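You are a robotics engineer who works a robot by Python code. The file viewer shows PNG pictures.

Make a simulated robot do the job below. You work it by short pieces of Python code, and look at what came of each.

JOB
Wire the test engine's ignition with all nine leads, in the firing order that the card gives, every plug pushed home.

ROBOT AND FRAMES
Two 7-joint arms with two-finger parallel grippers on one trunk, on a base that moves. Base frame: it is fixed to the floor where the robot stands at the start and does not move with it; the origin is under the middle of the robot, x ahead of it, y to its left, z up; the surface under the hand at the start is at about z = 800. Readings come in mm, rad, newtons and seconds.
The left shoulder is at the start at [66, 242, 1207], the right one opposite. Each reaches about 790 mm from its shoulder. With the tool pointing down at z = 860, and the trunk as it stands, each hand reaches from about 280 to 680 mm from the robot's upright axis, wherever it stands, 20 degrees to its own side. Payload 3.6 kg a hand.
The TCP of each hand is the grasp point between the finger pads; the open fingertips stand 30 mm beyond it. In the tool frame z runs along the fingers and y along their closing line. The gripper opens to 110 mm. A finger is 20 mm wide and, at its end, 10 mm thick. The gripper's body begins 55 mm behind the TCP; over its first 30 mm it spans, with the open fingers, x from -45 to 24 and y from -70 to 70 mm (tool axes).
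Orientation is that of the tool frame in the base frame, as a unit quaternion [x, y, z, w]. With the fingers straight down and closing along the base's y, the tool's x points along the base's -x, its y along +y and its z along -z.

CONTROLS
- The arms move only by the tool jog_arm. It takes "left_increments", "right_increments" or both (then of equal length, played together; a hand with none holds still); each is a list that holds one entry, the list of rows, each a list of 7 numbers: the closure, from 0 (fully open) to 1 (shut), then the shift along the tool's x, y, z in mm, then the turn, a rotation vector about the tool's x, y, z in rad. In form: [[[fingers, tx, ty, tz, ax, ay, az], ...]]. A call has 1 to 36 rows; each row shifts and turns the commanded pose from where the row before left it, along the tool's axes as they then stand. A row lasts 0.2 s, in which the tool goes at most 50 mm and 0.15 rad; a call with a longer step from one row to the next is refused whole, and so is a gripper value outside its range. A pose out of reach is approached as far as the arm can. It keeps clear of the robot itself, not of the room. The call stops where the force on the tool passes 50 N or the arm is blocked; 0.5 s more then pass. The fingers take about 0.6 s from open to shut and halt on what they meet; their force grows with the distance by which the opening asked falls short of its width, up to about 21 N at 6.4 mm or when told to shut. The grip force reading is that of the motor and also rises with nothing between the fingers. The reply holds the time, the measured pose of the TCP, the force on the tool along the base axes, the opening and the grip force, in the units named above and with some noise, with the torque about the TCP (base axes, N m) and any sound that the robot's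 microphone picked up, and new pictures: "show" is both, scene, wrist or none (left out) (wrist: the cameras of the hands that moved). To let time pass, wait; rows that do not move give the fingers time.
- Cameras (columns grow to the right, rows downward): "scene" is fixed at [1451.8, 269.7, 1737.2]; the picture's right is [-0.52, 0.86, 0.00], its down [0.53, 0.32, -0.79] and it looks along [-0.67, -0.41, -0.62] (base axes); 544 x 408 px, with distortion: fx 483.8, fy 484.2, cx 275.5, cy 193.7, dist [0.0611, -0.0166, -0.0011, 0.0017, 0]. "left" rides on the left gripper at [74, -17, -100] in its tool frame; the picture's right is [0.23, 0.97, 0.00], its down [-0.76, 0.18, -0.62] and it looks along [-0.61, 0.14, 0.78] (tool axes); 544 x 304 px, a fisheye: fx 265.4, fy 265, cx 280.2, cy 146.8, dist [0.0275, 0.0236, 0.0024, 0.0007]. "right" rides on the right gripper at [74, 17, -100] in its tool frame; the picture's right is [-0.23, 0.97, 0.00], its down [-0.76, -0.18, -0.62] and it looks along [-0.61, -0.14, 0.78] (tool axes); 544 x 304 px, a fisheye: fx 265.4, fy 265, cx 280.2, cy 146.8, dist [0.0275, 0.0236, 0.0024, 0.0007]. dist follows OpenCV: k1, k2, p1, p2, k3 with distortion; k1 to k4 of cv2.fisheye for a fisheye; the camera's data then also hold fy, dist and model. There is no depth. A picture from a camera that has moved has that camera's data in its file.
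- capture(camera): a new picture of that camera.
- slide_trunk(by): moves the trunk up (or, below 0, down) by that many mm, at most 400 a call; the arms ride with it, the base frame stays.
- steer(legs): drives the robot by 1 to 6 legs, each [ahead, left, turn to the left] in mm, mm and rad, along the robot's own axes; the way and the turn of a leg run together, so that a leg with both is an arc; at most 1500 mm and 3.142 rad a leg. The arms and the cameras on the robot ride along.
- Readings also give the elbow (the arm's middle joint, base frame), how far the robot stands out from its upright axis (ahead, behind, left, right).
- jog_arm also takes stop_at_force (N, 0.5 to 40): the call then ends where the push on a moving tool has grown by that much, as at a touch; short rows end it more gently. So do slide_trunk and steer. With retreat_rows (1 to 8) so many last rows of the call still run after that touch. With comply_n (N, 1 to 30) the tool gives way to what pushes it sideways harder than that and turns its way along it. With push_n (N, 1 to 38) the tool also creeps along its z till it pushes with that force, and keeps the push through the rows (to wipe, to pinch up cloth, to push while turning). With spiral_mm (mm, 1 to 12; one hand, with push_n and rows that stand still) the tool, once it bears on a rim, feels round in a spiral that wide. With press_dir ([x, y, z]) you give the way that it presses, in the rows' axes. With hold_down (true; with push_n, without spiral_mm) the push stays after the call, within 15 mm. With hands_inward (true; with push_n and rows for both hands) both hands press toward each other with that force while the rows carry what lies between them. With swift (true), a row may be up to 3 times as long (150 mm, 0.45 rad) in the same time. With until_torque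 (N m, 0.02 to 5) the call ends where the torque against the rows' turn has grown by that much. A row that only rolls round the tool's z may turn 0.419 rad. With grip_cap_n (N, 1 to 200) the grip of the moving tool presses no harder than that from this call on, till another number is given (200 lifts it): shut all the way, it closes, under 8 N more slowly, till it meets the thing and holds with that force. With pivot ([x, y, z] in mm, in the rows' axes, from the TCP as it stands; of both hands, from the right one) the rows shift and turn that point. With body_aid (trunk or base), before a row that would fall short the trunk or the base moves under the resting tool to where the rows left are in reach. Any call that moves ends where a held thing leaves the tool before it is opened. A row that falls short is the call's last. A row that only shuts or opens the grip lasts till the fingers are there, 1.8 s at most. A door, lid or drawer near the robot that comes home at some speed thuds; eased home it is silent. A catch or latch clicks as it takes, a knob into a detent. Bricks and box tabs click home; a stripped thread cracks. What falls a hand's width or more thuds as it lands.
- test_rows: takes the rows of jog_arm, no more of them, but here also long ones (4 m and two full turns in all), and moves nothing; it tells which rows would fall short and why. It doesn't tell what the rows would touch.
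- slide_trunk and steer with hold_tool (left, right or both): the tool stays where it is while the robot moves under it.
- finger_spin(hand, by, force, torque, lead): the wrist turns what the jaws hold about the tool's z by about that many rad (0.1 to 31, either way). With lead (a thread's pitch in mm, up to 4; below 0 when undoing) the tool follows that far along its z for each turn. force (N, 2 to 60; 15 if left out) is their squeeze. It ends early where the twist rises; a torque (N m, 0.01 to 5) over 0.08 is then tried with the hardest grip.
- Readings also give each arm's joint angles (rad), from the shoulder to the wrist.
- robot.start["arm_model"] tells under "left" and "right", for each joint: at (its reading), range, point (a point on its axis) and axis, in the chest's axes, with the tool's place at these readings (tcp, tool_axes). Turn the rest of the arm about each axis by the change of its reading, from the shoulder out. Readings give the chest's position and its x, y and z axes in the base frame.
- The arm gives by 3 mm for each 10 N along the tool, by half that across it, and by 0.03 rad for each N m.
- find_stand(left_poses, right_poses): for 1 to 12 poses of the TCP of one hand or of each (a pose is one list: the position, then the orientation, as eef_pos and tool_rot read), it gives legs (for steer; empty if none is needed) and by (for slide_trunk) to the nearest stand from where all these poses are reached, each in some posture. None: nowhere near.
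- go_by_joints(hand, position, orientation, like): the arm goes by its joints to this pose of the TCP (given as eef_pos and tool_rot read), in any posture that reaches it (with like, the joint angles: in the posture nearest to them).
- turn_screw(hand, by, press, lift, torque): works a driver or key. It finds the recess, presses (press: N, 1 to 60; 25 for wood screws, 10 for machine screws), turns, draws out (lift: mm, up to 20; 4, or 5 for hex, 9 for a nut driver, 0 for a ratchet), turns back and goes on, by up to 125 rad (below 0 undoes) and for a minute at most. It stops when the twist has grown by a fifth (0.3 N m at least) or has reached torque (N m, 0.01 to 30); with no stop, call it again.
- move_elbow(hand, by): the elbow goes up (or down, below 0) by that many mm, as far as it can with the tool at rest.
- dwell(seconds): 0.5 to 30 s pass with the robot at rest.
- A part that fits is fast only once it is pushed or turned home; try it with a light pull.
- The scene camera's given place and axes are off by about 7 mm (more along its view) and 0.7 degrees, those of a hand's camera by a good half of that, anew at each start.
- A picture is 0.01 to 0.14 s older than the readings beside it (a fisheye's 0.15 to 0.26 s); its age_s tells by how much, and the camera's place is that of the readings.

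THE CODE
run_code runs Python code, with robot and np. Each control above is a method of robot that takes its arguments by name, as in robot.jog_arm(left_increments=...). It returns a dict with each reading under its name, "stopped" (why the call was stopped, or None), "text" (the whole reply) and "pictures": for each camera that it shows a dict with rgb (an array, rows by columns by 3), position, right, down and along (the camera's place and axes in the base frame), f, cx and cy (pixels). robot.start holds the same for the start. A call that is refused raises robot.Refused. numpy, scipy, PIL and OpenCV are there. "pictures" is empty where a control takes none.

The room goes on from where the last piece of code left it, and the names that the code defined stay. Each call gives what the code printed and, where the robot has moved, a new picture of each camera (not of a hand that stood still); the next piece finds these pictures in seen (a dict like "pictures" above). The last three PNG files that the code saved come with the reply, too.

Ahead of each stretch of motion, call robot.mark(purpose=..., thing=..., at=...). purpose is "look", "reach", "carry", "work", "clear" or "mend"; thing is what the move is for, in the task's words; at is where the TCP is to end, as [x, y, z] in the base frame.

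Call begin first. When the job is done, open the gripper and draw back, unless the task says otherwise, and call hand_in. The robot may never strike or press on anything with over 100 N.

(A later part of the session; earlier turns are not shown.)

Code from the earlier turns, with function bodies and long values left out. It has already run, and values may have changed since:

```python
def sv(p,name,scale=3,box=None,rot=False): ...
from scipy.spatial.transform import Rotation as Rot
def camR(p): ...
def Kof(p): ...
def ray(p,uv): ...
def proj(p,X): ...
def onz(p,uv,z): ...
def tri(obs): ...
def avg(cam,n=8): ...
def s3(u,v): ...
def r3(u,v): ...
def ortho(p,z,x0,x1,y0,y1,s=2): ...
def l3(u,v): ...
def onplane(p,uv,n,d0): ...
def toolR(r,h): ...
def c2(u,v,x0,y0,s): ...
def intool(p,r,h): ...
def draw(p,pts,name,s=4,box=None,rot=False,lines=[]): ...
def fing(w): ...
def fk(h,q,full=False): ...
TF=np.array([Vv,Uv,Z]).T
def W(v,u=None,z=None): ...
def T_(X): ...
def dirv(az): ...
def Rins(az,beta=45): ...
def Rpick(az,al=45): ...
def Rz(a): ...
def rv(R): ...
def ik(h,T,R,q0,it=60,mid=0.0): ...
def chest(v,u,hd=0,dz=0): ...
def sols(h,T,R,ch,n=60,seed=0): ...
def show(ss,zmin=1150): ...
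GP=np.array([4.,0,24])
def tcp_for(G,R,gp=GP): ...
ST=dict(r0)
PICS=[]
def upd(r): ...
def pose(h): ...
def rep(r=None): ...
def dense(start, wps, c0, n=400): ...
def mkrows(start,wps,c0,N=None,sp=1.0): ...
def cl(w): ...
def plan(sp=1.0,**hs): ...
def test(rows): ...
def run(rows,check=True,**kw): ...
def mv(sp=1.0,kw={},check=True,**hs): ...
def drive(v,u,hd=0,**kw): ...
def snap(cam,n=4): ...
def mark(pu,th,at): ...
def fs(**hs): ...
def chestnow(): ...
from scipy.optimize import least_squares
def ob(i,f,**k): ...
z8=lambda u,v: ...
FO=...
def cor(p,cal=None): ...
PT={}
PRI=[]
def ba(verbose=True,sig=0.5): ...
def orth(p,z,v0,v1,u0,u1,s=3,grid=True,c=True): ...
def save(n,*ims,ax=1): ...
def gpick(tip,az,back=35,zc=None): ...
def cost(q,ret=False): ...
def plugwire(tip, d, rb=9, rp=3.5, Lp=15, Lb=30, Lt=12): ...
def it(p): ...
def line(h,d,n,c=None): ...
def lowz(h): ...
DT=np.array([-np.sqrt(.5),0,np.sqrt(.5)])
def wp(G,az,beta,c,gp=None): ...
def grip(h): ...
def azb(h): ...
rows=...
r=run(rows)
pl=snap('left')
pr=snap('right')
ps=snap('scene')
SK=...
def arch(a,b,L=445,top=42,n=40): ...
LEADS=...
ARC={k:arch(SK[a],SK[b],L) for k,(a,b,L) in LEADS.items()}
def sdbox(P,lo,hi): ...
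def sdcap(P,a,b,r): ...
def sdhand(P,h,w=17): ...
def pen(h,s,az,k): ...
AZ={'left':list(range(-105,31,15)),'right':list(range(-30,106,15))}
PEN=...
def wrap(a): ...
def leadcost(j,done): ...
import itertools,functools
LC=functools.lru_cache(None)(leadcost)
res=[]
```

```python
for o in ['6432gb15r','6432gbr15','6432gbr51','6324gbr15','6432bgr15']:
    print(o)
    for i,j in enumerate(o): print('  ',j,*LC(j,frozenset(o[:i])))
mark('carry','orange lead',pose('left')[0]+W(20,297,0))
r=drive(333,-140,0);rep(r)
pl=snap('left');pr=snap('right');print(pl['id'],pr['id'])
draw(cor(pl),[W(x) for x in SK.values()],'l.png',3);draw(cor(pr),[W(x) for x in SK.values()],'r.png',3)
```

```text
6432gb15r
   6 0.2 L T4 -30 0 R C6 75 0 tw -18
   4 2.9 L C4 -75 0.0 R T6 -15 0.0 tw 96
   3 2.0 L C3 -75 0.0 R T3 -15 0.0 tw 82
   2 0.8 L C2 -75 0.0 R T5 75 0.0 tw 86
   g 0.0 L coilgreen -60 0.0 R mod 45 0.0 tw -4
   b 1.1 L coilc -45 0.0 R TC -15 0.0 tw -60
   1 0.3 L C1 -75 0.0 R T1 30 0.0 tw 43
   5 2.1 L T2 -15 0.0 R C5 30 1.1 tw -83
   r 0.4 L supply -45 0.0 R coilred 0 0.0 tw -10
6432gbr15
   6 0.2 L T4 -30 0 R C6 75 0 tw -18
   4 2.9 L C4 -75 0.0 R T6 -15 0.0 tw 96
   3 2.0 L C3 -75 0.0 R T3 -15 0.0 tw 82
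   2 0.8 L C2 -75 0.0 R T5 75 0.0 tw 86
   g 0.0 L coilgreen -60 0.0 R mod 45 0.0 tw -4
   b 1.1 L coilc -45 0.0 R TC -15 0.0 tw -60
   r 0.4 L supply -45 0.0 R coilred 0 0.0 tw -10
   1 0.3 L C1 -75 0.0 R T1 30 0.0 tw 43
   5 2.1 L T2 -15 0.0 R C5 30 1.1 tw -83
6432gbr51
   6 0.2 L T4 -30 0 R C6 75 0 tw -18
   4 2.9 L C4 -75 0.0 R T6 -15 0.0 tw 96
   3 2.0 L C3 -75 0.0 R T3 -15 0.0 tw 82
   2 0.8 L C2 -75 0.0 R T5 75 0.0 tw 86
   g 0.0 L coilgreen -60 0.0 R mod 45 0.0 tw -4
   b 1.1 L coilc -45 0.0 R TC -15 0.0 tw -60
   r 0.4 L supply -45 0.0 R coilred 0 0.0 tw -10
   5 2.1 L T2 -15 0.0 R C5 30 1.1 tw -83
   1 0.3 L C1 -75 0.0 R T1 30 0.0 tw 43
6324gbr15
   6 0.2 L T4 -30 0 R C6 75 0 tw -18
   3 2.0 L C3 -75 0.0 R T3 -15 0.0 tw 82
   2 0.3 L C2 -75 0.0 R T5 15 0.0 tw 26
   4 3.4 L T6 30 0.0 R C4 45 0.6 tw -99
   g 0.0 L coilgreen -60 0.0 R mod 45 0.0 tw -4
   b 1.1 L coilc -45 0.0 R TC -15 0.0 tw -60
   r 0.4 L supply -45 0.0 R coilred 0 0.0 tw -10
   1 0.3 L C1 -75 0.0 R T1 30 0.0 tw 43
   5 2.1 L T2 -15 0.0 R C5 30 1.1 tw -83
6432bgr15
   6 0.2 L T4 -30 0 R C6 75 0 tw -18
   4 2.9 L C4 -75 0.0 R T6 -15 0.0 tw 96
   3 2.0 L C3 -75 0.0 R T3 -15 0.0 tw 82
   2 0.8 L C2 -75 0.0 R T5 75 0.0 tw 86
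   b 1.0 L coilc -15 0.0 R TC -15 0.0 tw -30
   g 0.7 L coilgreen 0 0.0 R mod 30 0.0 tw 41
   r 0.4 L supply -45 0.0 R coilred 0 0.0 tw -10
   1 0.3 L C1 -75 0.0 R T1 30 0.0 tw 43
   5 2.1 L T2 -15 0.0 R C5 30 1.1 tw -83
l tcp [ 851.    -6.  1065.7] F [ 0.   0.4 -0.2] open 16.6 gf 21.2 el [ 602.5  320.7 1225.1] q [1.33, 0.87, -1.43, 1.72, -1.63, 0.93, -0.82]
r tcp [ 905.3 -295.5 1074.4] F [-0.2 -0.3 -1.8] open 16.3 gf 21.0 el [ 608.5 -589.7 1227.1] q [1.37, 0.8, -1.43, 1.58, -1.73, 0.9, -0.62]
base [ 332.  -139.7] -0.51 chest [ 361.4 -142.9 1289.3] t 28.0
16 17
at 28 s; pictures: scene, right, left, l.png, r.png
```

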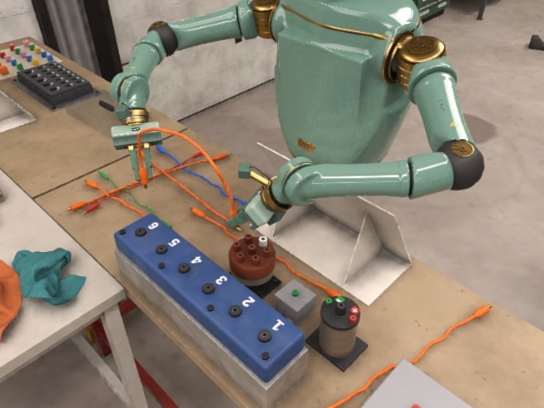

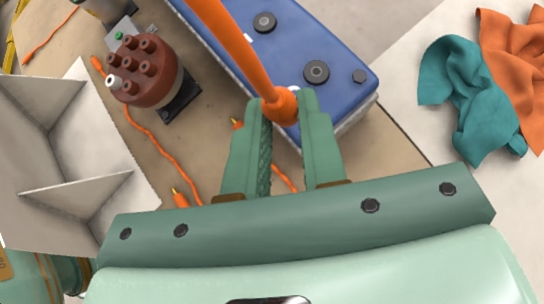

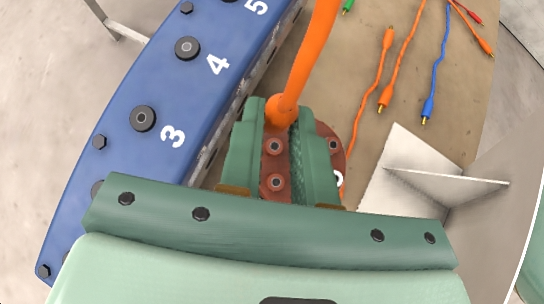

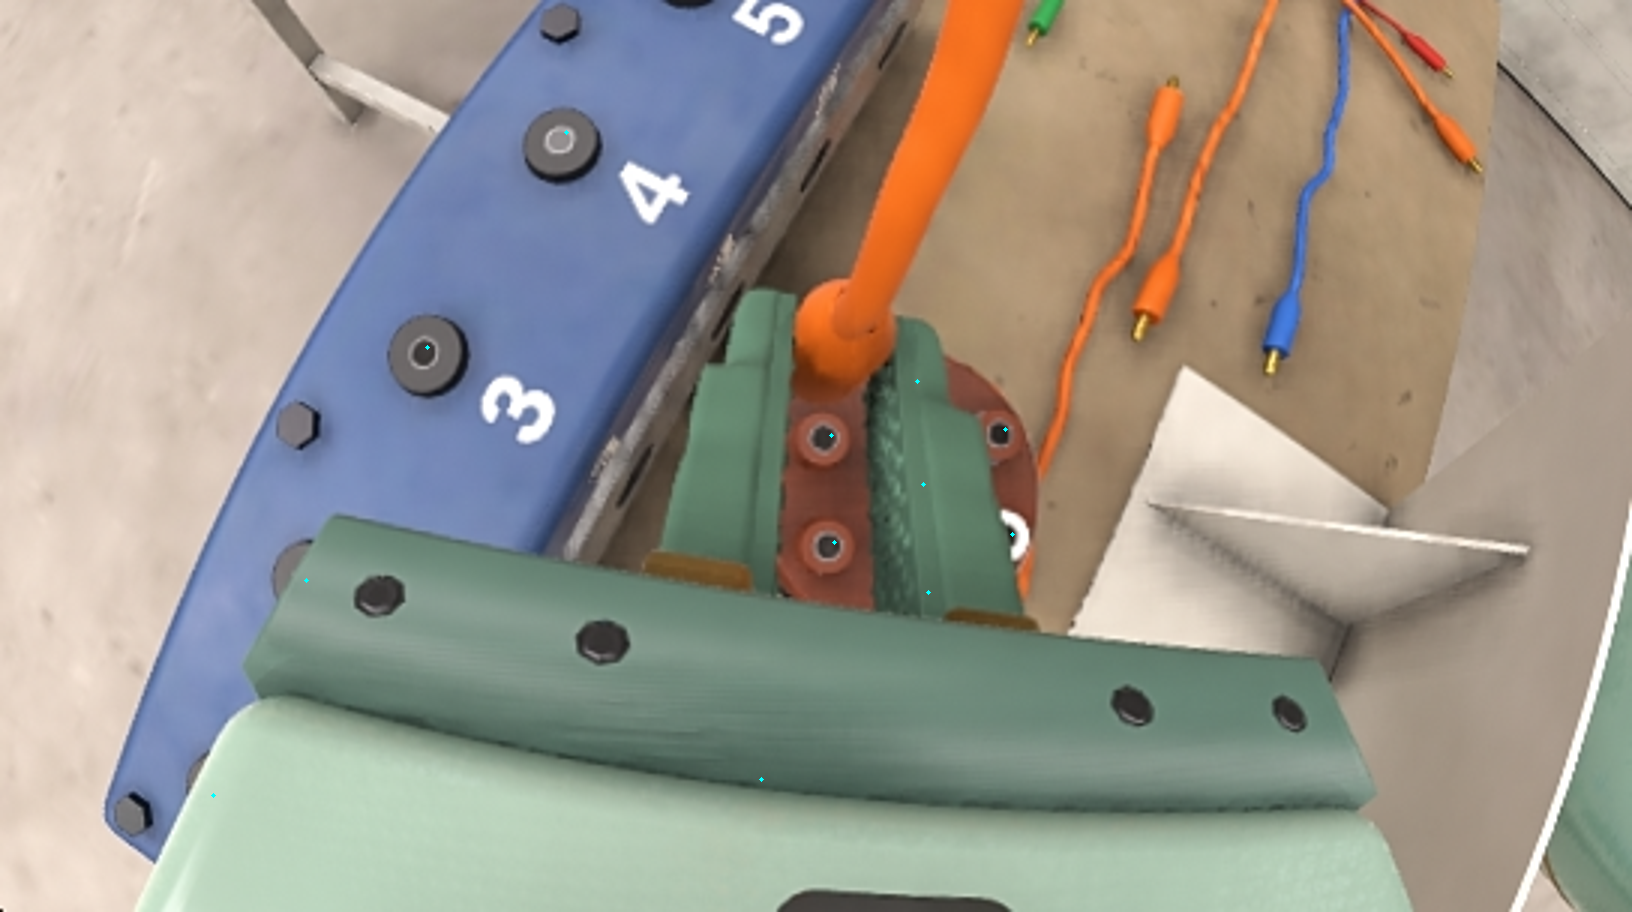

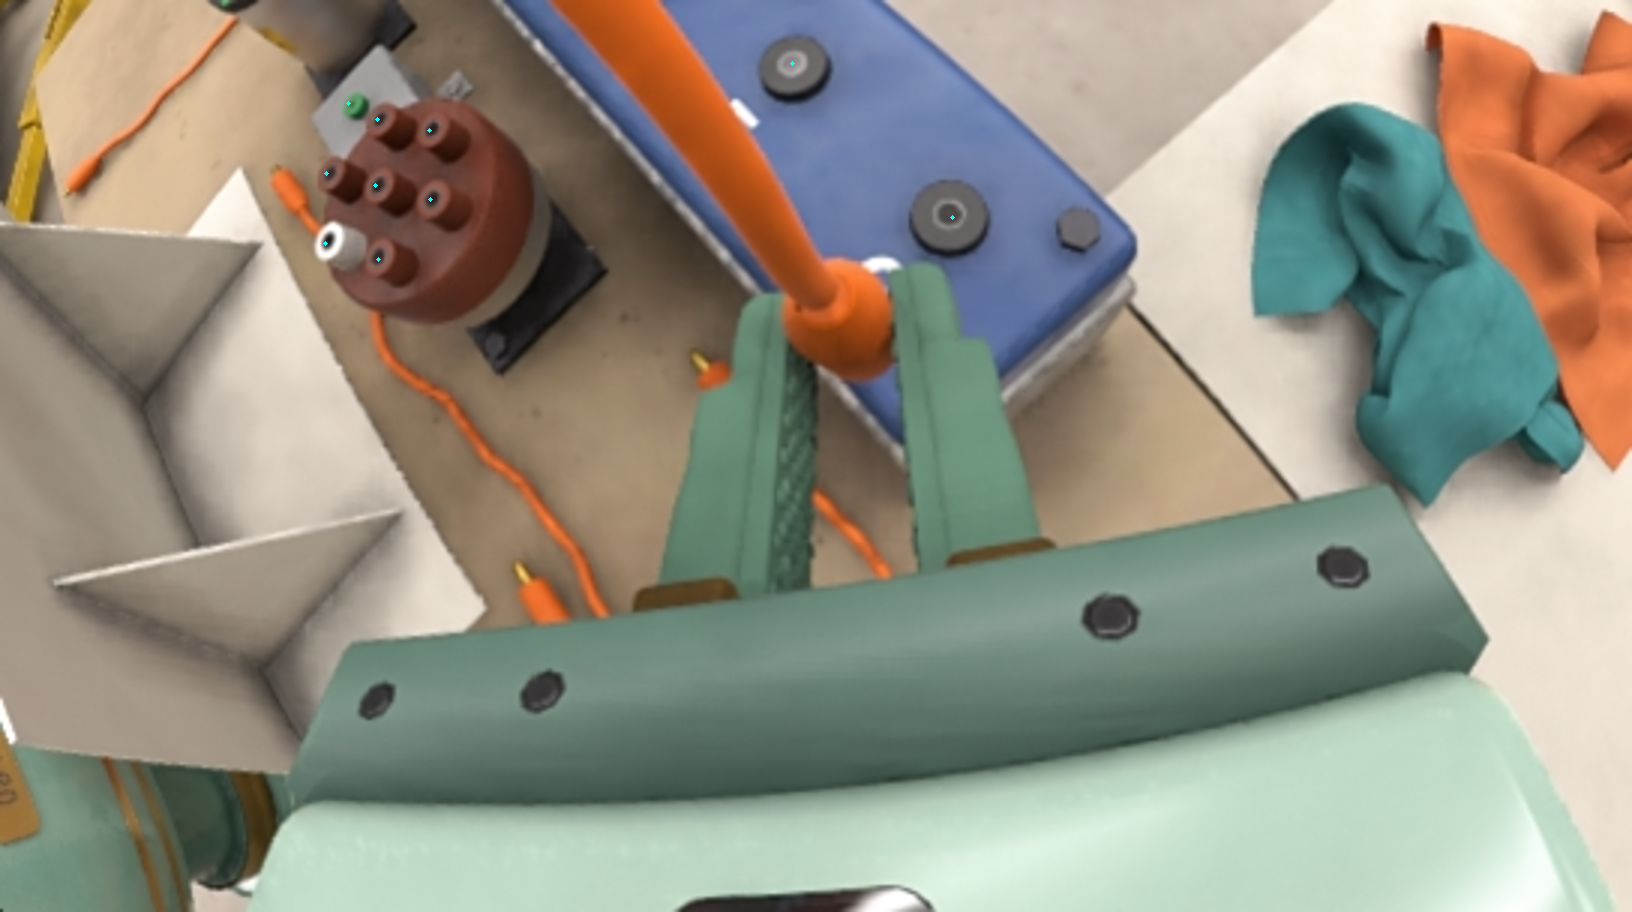

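```python
ob(16,s3,C4=(559,140),C3=(423,353),T4=(822,438),T3=(827,546),T6=(998,434),O4R=(1174,76),O3L=(1137,340),blueL=(1269,375),O5n=(1481,171),grL=(1031,44),cardbr=(1184,366))
ob(17,s3,C5=(791,62),C6=(949,213),T1=(328,243),T2=(328,174),T3=(379,120),T4=(431,131),T5=(431,199),T6=(378,259),TC=(377,185),mod=(353,103),O1L=(694,351),O3L=(518,562),O4L=(276,166),cardbr=(487,607))
ob(8,lambda u,v:c2(u,v,160,0,6),O5n=(111,428),redn=(398,478),blueR=(1057,565),O3R=(1263,423),O2R=(1451,151))
TN=['T1','T2','T3','T4','T5','T6'];CN=['C1','C2','C3','C4','C5','C6']
PRI[:]=[lambda d:(np.array([d[k][2] for k in TN])-np.mean([d[k][2] for k in TN]))/0.1,
 lambda d:np.diff(np.array([d[k] for k in CN]),2,axis=0).ravel()/0.2,lambda d:(d['C1'][2]-d['C6'][2])/0.3,
 lambda d:np.concatenate([(d[TN[i]]+d[TN[i+3]]-2*d['TC'])[:2] for i in range(3)]+[(d[TN[0]]+d[TN[2]]+d[TN[4]]-3*d['TC'])[:2]])/0.2,
 lambda d:(np.array([d[k][2] for k in['O3L','O2L','blueL','O4R','O1L']])-808.5)/1.5]
def refit():
    ba()
    for k in SK: SK[k]=T_(PT[k])
    print('; '.join(f'{k} {SK[k]}' for k in SK))
refit()
def hov(s,az,hgt,c=1,off=(0,0),beta=45): return wp(SK[s]+[off[0],off[1],35+hgt],az,beta,c)
rows=plan(0.8,left=[hov('T4',-35,35)],right=[hov('C6',62,35)])
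mark('carry','orange lead',hov('T4',-35,35)[0])
r=run(rows);rep(r)
pl=snap('left');pr=snap('right');ps=snap('scene');print(pl['id'],pr['id'],ps['id'])
draw(cor(pl),[W(x) for x in SK.values()],'l.png',4,(80,0,480,230));draw(cor(pr),[W(x) for x in SK.values()],'r.png',4,(80,0,480,230))
def plugnow(h,gp=GP,d=DT,**k): t,R=pose(h);return plugwire(t+R@(gp+d*35),R@d,8.5,**k)
draw(cor(ps),[W(x) for x in SK.values()],'s.png',8,(110,160,300,280),lines=plugnow('left')+plugnow('right'))
```

```text
{'scene': array([ 2.1, 12.7, -9.4,  3.9, -2.3,  0.8]), 'left': array([-0.1, -2.3, -5.8,  5.6,  5.2,  2.9]), 'right': array([-3.1,  1. , -2.6, -3.8,  7.4,  1.2])}
0 rms 0.31 [('O5n', array([-0.1, -1.1]))]
1 rms 0.34 []
2 rms 0.18 []
3 rms 0.39 [('coilc', array([ 1.4, -0. ]))]
4 rms 0.36 []
5 rms 0.17 []
6 rms 0.37 [('coilc', array([-1.2, -0. ]))]
7 rms 0.31 []
8 rms 0.34 []
16 rms 0.32 []
17 rms 0.34 []
T1 [765.4 -28.8 918. ]; T2 [784.5   4.2 918. ]; T3 [822.6   4.3 918. ]; T4 [841.7 -28.5 918. ]; T5 [822.6 -61.4 918. ]; T6 [784.6 -61.6 918. ]; TC [803.6 -28.6 918.7]; C1 [971.7 184.1 945.2]; C2 [971.4  99.2 945.2]; C3 [971.2  14.3 945.2]; C6 [ 970.7 -240.6  945.3]; coilc [804.8 240.5 934.1]; coilgreen [804.1 208.9 921. ]; coilred [804.8 273.1 921.5]; mod [794.5 105.7 856.4]; supply [862.2 456.6 894.2]; C4 [971.  -70.6 945.2]; C5 [ 970.9 -155.6  945.2]
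l tcp [ 826.7  -16.6 1000.7] F [ 0.3  0.7 -0.9] open 16.6 gf 20.9 el [ 580.4  311.2 1174. ] q [1.09, 0.85, -1.42, 2.02, -2.8, 1.0, 0.52]
r tcp [ 962.1 -258.1 1029.9] F [ 0.8 -0.6 -0.1] open 16.3 gf 21.0 el [ 650.3 -518.6 1201.3] q [1.32, 0.52, -1.4, 1.15, -1.6, 0.93, -0.94]
base [ 331.9 -140. ] -0.51 chest [ 361.9 -141.2 1290.2] t 30.4
  > left joints allow a turn about the tool's z of: [4.014, -2.967]
  > right joints allow a turn about the tool's z of: [3.84, -1.92]
18 19 20
at 30 s; pictures: scene, right, left, l.png, r.png, s.png
```

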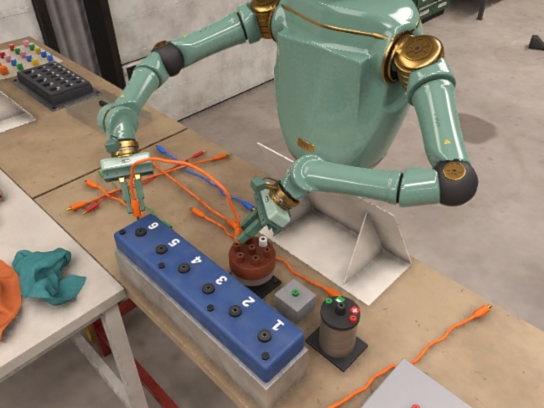

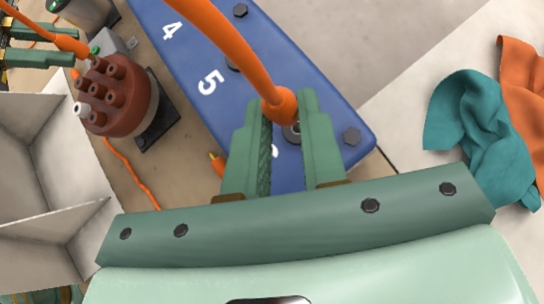

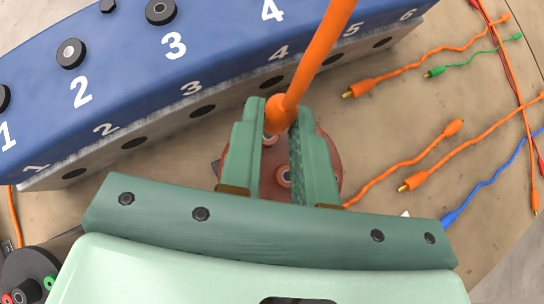

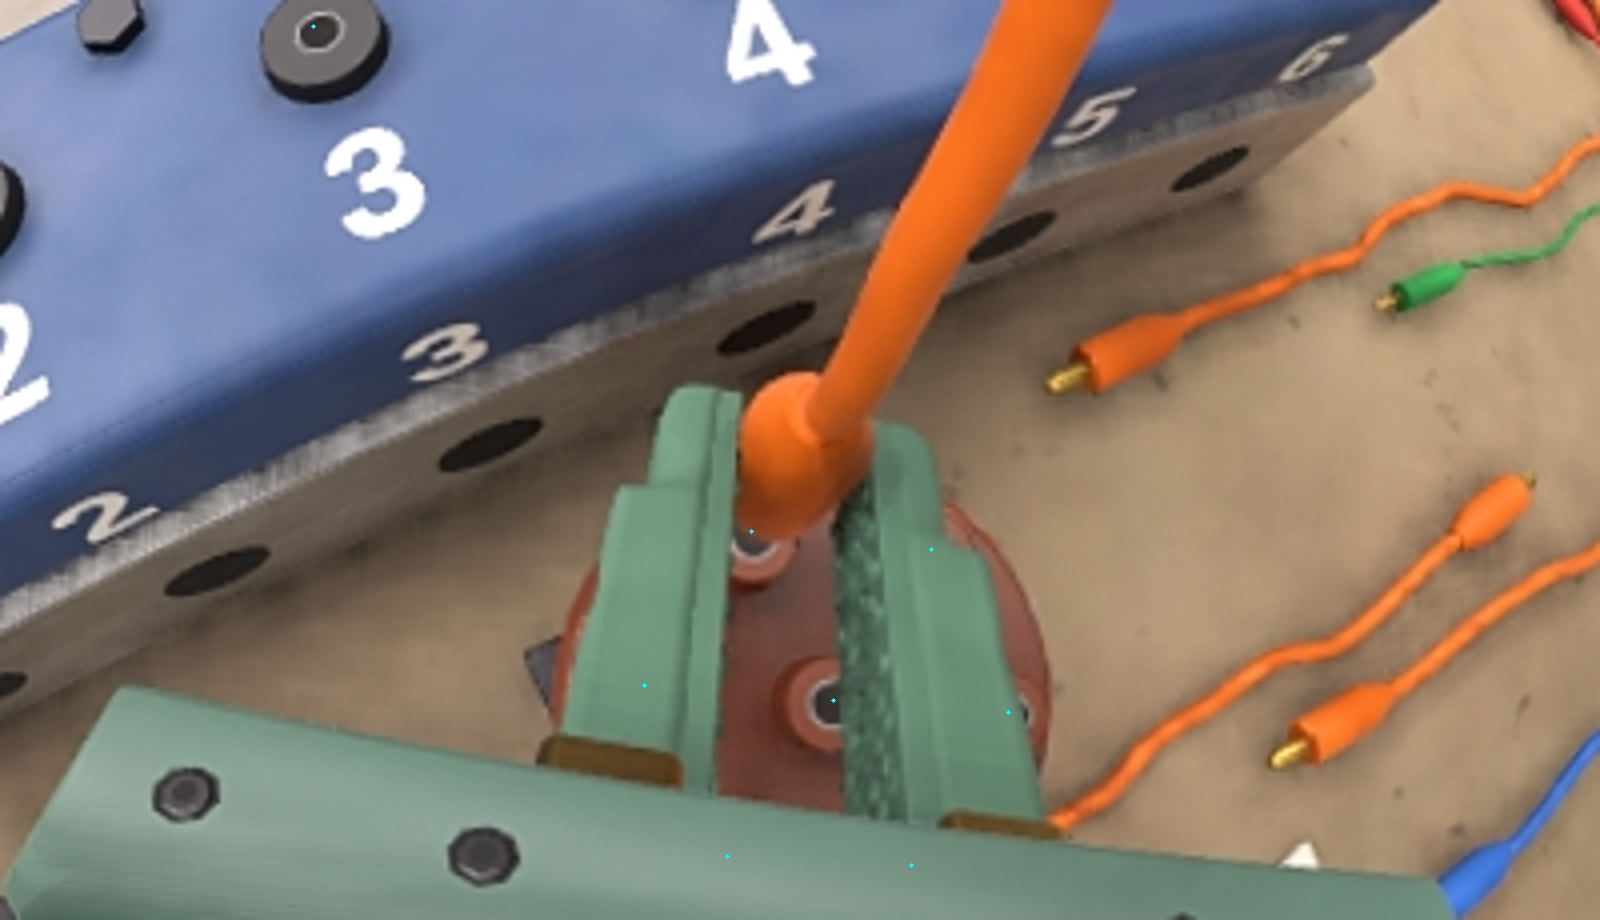

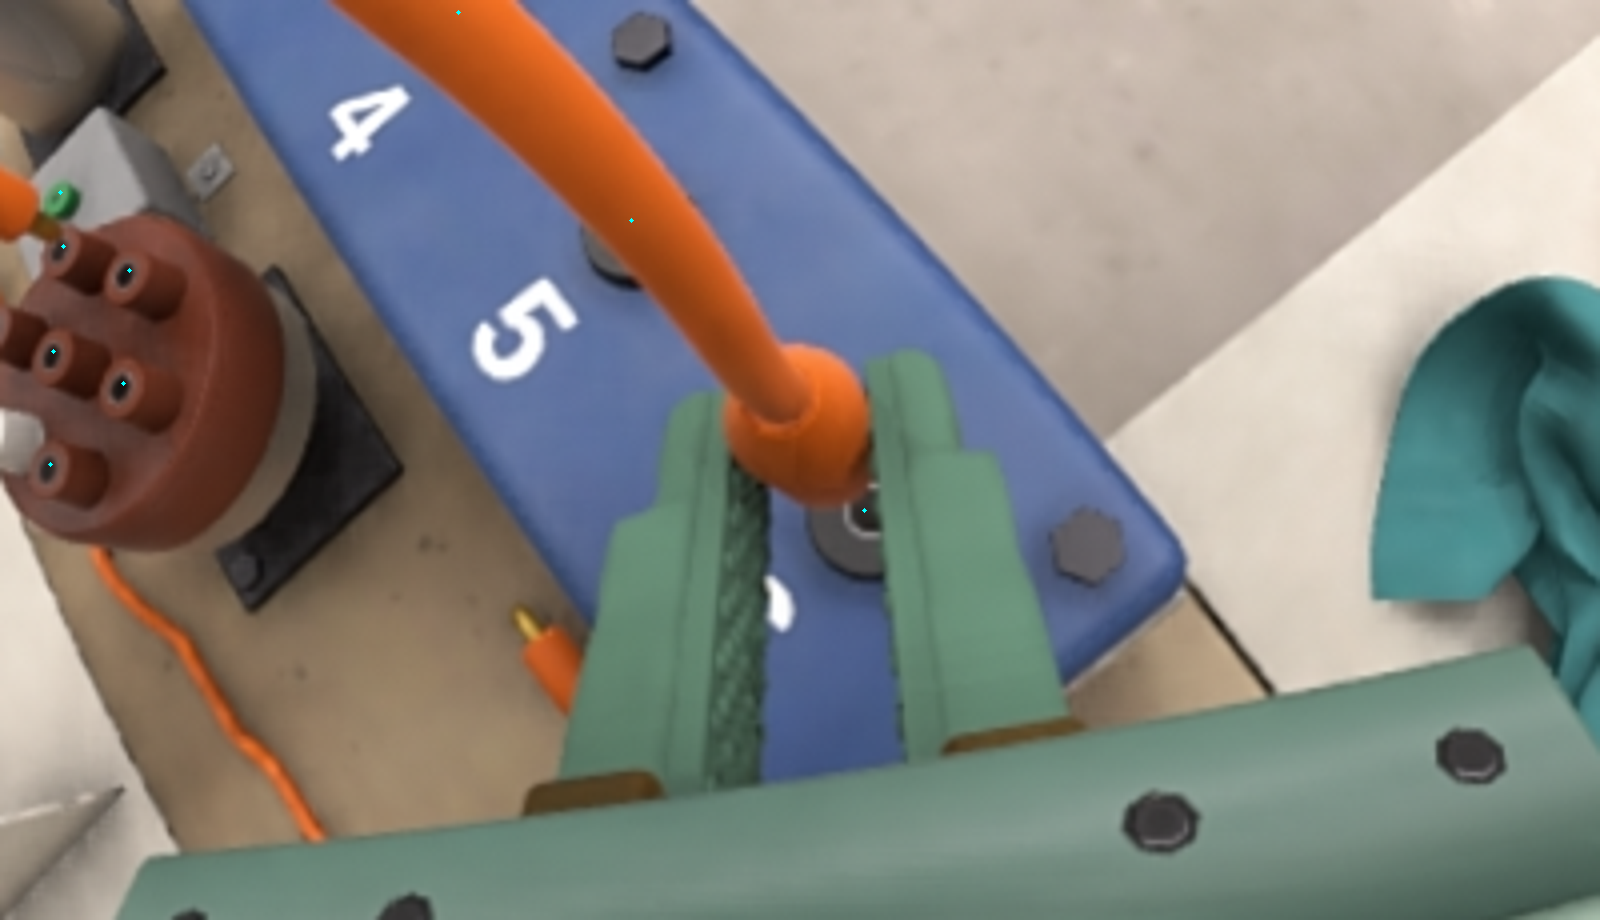

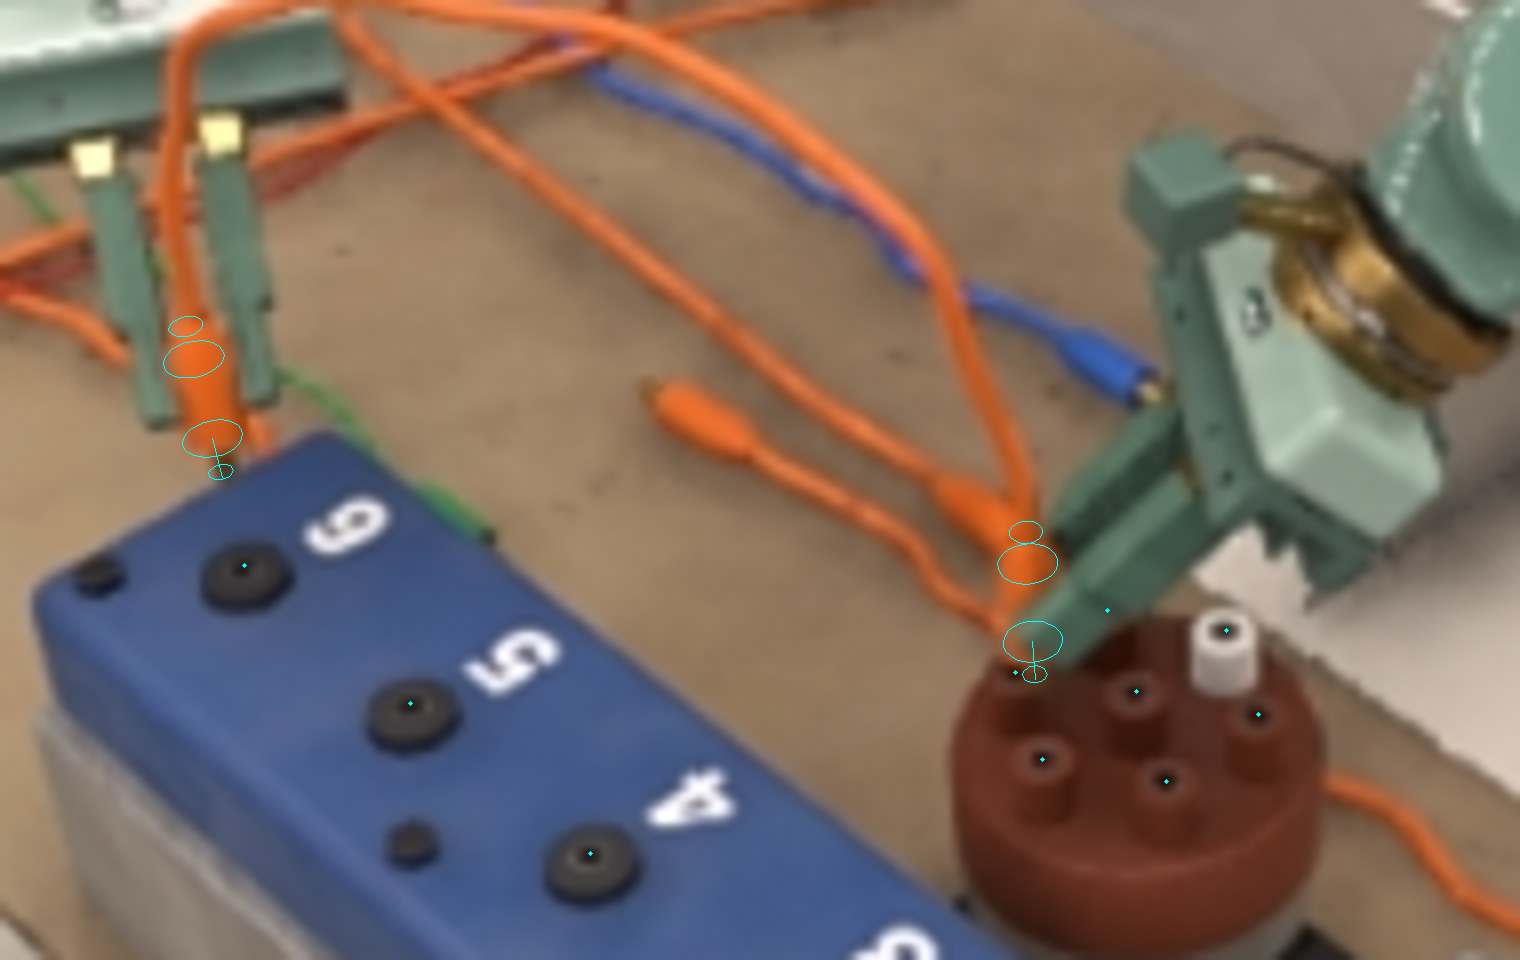

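```python
z4=lambda u,v:c2(u,v,80,0,4)
ob(18,z4,C3=(319,32),TC=(833,703),T4=(753,536),O1L=(1046,387),grL=(1374,306),O3L=(1271,764))
ob(19,z4,T3=(60,249),T4=(125,274),TC=(50,355),T5=(120,387),T6=(47,469),mod=(58,193),C6=(870,510),O1L=(517,608))
refit()
def armpts(h,q=None,ch=None):
    A,pc=ch or chestnow();t,R,ax,pt=fk(h,ST[h+'_joint angles'] if q is None else q,True);return T_(pt@A.T+pc),T_(A@t+pc)
CARD=np.array([[478+(627-478)*s,u,800+(1062-800)*s] for s in np.linspace(0,1,14) for u in np.linspace(-190,232,44)])
def cardclear(h,q=None,ch=None):
    pt,t=armpts(h,q,ch);return round(min(sdcap(CARD,pt[1],pt[3],55).min(),sdcap(CARD,pt[3],pt[5],45).min(),sdcap(CARD,pt[5],pt[6],50).min()))
print(cardclear('left'),cardclear('right'))
def W_(gp=GP,d=DT): return plugwire(gp+d*35,d,8.5)
save('o.png',draw(it(pl),[],None,8,(240,70,320,150),False,W_()),draw(it(PICS[11]),[],None,8,(240,70,320,150),False,W_()),draw(cor(pr),[],None,8,(40,15,120,95),False,plugnow('left')))
save('r.png',draw(it(pr),[],None,8,(240,65,320,145),False,W_()),draw(it(PICS[12]),[],None,8,(240,65,320,145),False,W_()))
for az in(-35,-45,-55):
    p_,R_,_=hov('T4',az,-15);ss=[s for s in sols('left',p_,R_,chestnow(),50) if s[0][5]>0 and s[0][2]<0 and s[0][0]>0];ss.sort(key=lambda s:s[1][2]);print(az)
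    for q,el,m in ss[::2]: print('   ',np.round(q,2).tolist(),el,round(m,2),cardclear('left',q))
```

```text
{'scene': array([ 1.6, 12.1, -9.1,  3.6, -1.9, -0.1]), 'left': array([-0. , -2.3, -6.1,  6. ,  5.5,  2.6]), 'right': array([-3.3,  1. , -2.3, -3.1,  7.8,  1.3])}
0 rms 0.32 [('O5n', array([-0.1, -1.1]))]
1 rms 0.36 []
2 rms 0.18 []
3 rms 0.4 [('coilc', array([1.4, 0. ]))]
4 rms 0.35 []
5 rms 0.18 []
6 rms 0.36 [('coilc', array([-1.2, -0.1]))]
7 rms 0.3 []
8 rms 0.33 []
16 rms 0.4 []
17 rms 0.34 []
18 rms 0.34 []
19 rms 0.27 []
T1 [765.2 -29.  918.1]; T2 [784.2   4.  918.1]; T3 [822.2   4.1 918.1]; T4 [841.1 -28.7 918.1]; T5 [822.1 -61.6 918.1]; T6 [784.2 -61.8 918.1]; TC [803.2 -28.9 918.8]; C1 [970.9 183.4 944.9]; C2 [970.9  98.7 944.9]; C3 [970.8  13.9 944.8]; C6 [ 971.1 -240.6  944.9]; coilc [804.3 240.2 934.1]; coilgreen [803.7 208.6 921.1]; coilred [804.2 272.7 921.4]; mod [794.4 105.7 856.6]; supply [861.5 456.3 894.1]; C4 [970.9 -70.9 944.9]; C5 [ 971.  -155.7  944.9]
50 274
-35
-45
    [0.31, 0.36, -0.38, 1.87, -2.86, 1.4, -0.7] [ 480.4  200.1 1008.3] 0.0 -36
    [0.31, 0.36, -0.38, 1.87, -2.86, 1.4, -0.69] [ 480.6  200.5 1008.5] 0.0 -36
    [0.31, 0.36, -0.38, 1.87, -2.86, 1.4, -0.69] [ 480.6  200.6 1008.5] 0.0 -36
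    [0.5, 0.63, -0.73, 1.87, -2.68, 1.12, -0.31] [ 513.2  267.7 1058.1] 0.18 -34
    [0.77, 0.79, -1.12, 1.87, -2.6, 0.89, 0.02] [ 547.8  301.8 1114.1] 0.26 -5
    [1.53, 0.76, -2.11, 1.87, -2.85, 0.47, 1.02] [ 624.4  296.1 1246.7] 0.02 56
    [1.54, 0.76, -2.13, 1.87, -2.86, 0.47, 1.05] [ 625.9  294.7 1249.5] 0.0 57
    [1.8, 0.56, -2.53, 1.87, 2.86, 0.42, 1.89] [ 657.9  249.8 1309.2] 0.0 58
-55
    [0.31, 0.21, -0.19, 1.79, -2.86, 1.61, -1.13] [484.2 160.8 998.6] 0.0 -41
    [0.31, 0.21, -0.19, 1.79, -2.86, 1.61, -1.13] [484.2 160.9 998.6] 0.0 -41
    [0.4, 0.47, -0.46, 1.79, -2.62, 1.35, -0.83] [ 501.   228.4 1028.3] 0.25 -41
    [0.69, 0.75, -0.96, 1.79, -2.34, 0.94, -0.43] [ 540.9  294.6 1100.2] 0.52 -12
    [1.41, 0.82, -1.94, 1.79, -2.24, 0.38, 0.26] [ 610.   307.4 1226.1] 0.62 60
    [1.65, 0.71, -2.28, 1.79, -2.66, 0.2, 0.94] [ 635.   286.2 1272. ] 0.21 74
    [1.69, 0.69, -2.34, 1.79, -2.86, 0.18, 1.19] [ 639.8  280.1 1280.9] 0.0 76
    [1.69, 0.69, -2.34, 1.79, -2.86, 0.18, 1.19] [ 639.8  280.1 1280.9] 0.0 76
    [1.76, 0.62, -2.46, 1.79, 2.86, 0.17, 1.82] [ 649.4  265.6 1298.5] 0.0 78
at 30 s; pictures: o.png, r.png
```

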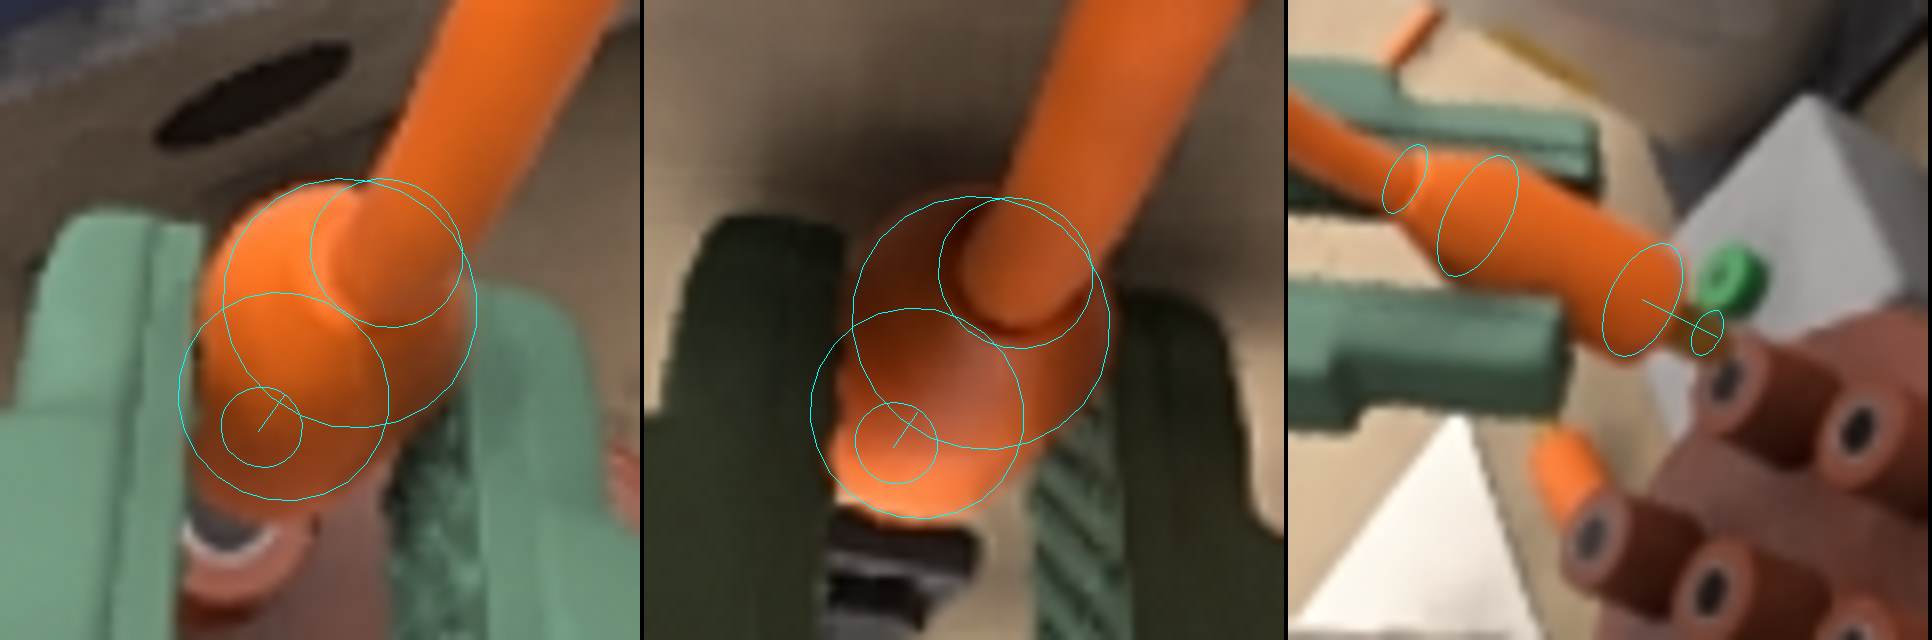

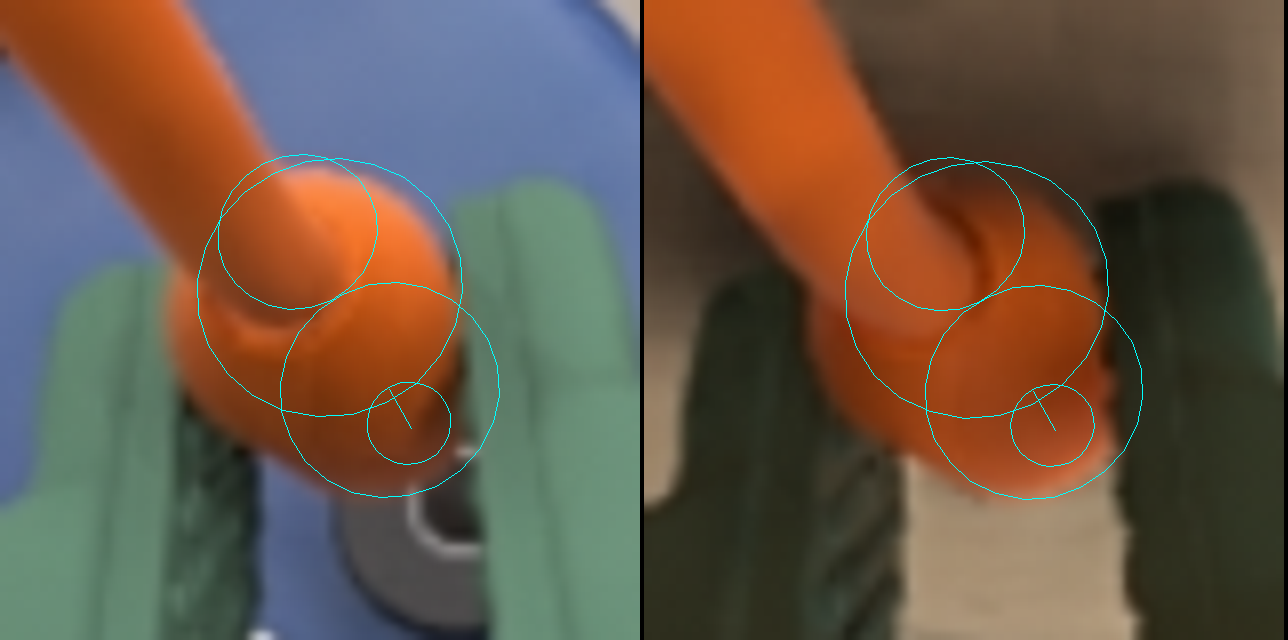

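```python
NOM={}
for h in('left','right'):
    qs=[intool(p,p['st'],h) for p in PICS if p['cam']==h]
    print(h,np.round(np.mean([q['position'] for q in qs],0),2).tolist(),np.std([q['position'] for q in qs],0))
    Rm_=Rot.from_matrix([camR(q) for q in qs]).mean().as_matrix();print(np.round(Rm_,4).tolist())
    NOM[h]=(np.mean([q['position'] for q in qs],0),Rm_)
cs=[robot.capture(camera='left')['pictures']['left'] for i in range(10)];print(np.round(np.std([c['position'] for c in cs],0),2).tolist(),np.round(np.std([c['along'] for c in cs],0),4).tolist())
r=mv(0.6,left=[hov('T4',-52,22)]);rep(r);print(cardclear('left'))
r=upd(robot.move_elbow(hand='left',by=70));rep(r);print(cardclear('left'))
```

```text
left [73.12, -16.62, -99.82] [1.3 0.6 0.9]
[[0.2272, -0.7619, -0.6066], [0.9738, 0.1777, 0.1416], [-0.0002, -0.6229, 0.7823]]
right [73.47, 17.23, -99.05] [0.7 0.7 0.7]
[[-0.2276, -0.7613, -0.6071], [0.9737, -0.178, -0.1419], [-0.0001, -0.6235, 0.7819]]
[0.0, 0.0, 0.0] [0.0, 0.0, 0.0]
l tcp [828.6 -13.5 989.2] F [ 0.2  0.1 -0.5] open 16.6 gf 21.0 el [ 580.7  325.1 1193.5] q [1.19, 0.88, -1.54, 1.89, -2.3, 0.69, 0.06]
r tcp [ 962.3 -258.2 1029.7] F [-0.8  0.9  0.2] open 16.3 gf 21.0 el [ 650.8 -515.2 1203.2] q [1.32, 0.52, -1.4, 1.15, -1.6, 0.93, -0.94]
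base [ 332.  -140.1] -0.51 chest [ 361.5 -141.5 1290.5] t 31.6
  > left joints allow a turn about the tool's z of: [4.189, -3.84]
59
l tcp [828.2 -14.  988.9] F [-0.1  0.6 -0.8] open 16.6 gf 21.3 el [ 612.6  309.6 1260.6] q [1.57, 0.83, -2.03, 1.89, -2.36, 0.42, 0.48]
r tcp [ 962.1 -258.2 1029.5] F [ 0.5 -0.4  0. ] open 16.3 gf 20.8 el [ 650.8 -515.2 1203.2] q [1.31, 0.52, -1.4, 1.15, -1.6, 0.93, -0.94]
base [ 332.  -140.1] -0.51 chest [ 361.4 -141.8 1290.5] t 32.7
83
at 33 s; pictures: scene, left
```

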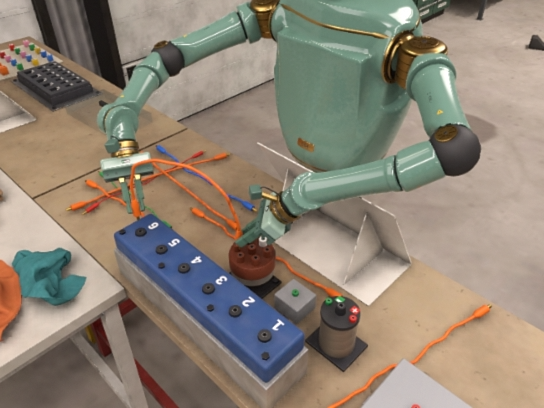

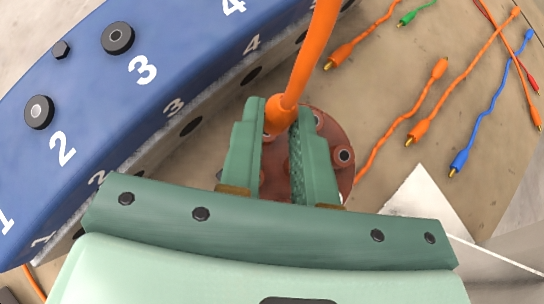

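```python
pl=snap('left');pr=snap('right');print(pl['id'],pr['id'])
for p in PICS:
    if p['cam']!='scene': q=intool(p,p['st'],p['cam']);print(p['id'],p['cam'][0],q['position'],end='; ')
print()
for h,sy in(('left',-1),('right',1)):
    rr=np.array([0.2274*-sy,0.9738,0]);al=np.array([-0.6068,-sy*0.1417,0.7821]);rr/=np.linalg.norm(rr);al-=rr*(al@rr);al/=np.linalg.norm(al)
    NOM[h]=(np.array([73.6,17.15*sy,-99.5]),np.array([rr,np.cross(al,rr),al]).T)
def toolof(p):
    c,Rc=NOM[p['cam']];U_,_,V_=np.linalg.svd(camR(p));R=U_@V_@Rc.T;return p['position']-R@c,R
def nomcam(p):
    c,Rc=NOM[p['cam']];q=dict(p);q['position']=c;q['right'],q['down'],q['along']=Rc.T;return q
def intool(p,r=None,h=None):
    # p may be corrected; express in the tool frame of its own picture
    t,R=toolof(PICS[p['id']]);q=dict(p);q['position']=R.T@(p['position']-t)
    for k in['right','down','along']: q[k]=R.T@p[k]
    return q
def it(p): return cor(nomcam(p))
def sync(*hs):
    for h in hs or('left','right'):
        p=robot.capture(camera=h)['pictures'][h];p['cam']=h;t,R=toolof(p);ST[h+'_eef_pos']=list(t);ST[h+'_tool_rot']=list(Rot.from_matrix(R).as_quat())
print(T_(pose('left')[0]),T_(pose('right')[0]));sync();print(T_(pose('left')[0]),T_(pose('right')[0]))
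refit()
for i,Xt,uv in FO: print(i,proj(it(PICS[i]),Xt)-uv,end='; ')
def ring(c,r_=4.5): t=np.linspace(0,2*np.pi,25);return W(c)+r_*np.c_[np.cos(t),np.sin(t),0*t]
save('o.png',draw(cor(pl),[],None,8,(240,70,360,190),False,plugnow('left')+[ring(SK[k]) for k in TN+['TC']]),draw(cor(pr),[],None,8,(40,15,140,135),False,plugnow('left')+[ring(SK[k]) for k in TN+['TC']]))
```

```text
21 22
1 r [ 74.2  17.2 -98.7]; 2 l [ 73.8 -17.  -99.1]; 3 r [ 73.6  18.1 -98.5]; 4 l [  73.3  -16.9 -100.3]; 5 r [ 74.1  17.4 -98.9]; 6 l [  75.1  -16.3 -100.4]; 7 l [ 74.8 -16.4 -98.2]; 8 r [ 74.3  17.9 -99. ]; 9 l [  72.7  -15.8 -100.1]; 10 r [  73.7   18.2 -100.2]; 11 l [ 73.1 -15.7 -99. ]; 12 r [ 73.4  16.2 -99.7]; 13 l [ 71.4 -16.7 -99.5]; 14 r [ 71.7  17.1 -99.8]; 16 l [  71.3  -17.8 -100.4]; 17 r [ 73.4  16.3 -97.9]; 18 l [  72.6  -17.  -101.3]; 19 r [ 72.9  16.7 -98.8]; 21 l [  71.7  -18.  -100.6]; 22 r [ 72.9  16.5 -98.9]; 
[828.2 -14.  988.9] [ 962.1 -258.2 1029.5]
[827.6 -12.1 988.4] [ 961.5 -258.  1028.6]
{'scene': array([ 1.9, 11.5, -8.7,  3.5, -2.2, -0.5]), 'left': array([ 1.4, -2.1, -6.4,  5.9,  3.8,  1.6]), 'right': array([-2.8,  0.4, -2.4, -4.4,  7.1, -0.1])}
0 rms 0.32 [('O5n', array([-0.1, -1. ]))]
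1 rms 0.34 []
2 rms 0.19 []
3 rms 0.39 [('coilc', array([1.4, 0.1]))]
4 rms 0.35 []
5 rms 0.21 []
6 rms 0.33 [('coilc', array([-1.1, -0.1]))]
7 rms 0.3 []
8 rms 0.33 []
16 rms 0.37 []
17 rms 0.33 []
18 rms 0.36 []
19 rms 0.3 []
T1 [764.8 -29.4 918.3]; T2 [783.8   3.5 918.3]; T3 [821.7   3.7 918.3]; T4 [840.6 -29.1 918.3]; T5 [821.7 -62.  918.3]; T6 [783.8 -62.2 918.3]; TC [802.7 -29.3 919.1]; C1 [970.3 183.  945. ]; C2 [970.3  98.3 945. ]; C3 [970.4  13.5 945. ]; C6 [ 971.1 -240.6  945.1]; coilc [803.6 239.6 933.9]; coilgreen [803.1 207.9 920.9]; coilred [803.4 272.1 921.2]; mod [793.8 105.1 856.7]; supply [860.5 455.8 893.6]; C4 [970.5 -71.1 945.1]; C5 [ 970.8 -155.9  945.1]
9 [0.5 0.6]; 9 [-1.6 -0. ]; 9 [-1.9  1.6]; 10 [1.3 0.1]; 10 [0.9 0.3]; 10 [-1.7  0. ]; 6 [0.5 0.7]; 6 [ 0.8 -0.6]; 6 [-0.1 -0.2]; 6 [-0.8  0.8]; 5 [ 0.9 -0.6]; 5 [ 0.6 -0. ]; 5 [-0.8  0.1]; 5 [-1. -0.];
at 33 s; pictures: o.png
```

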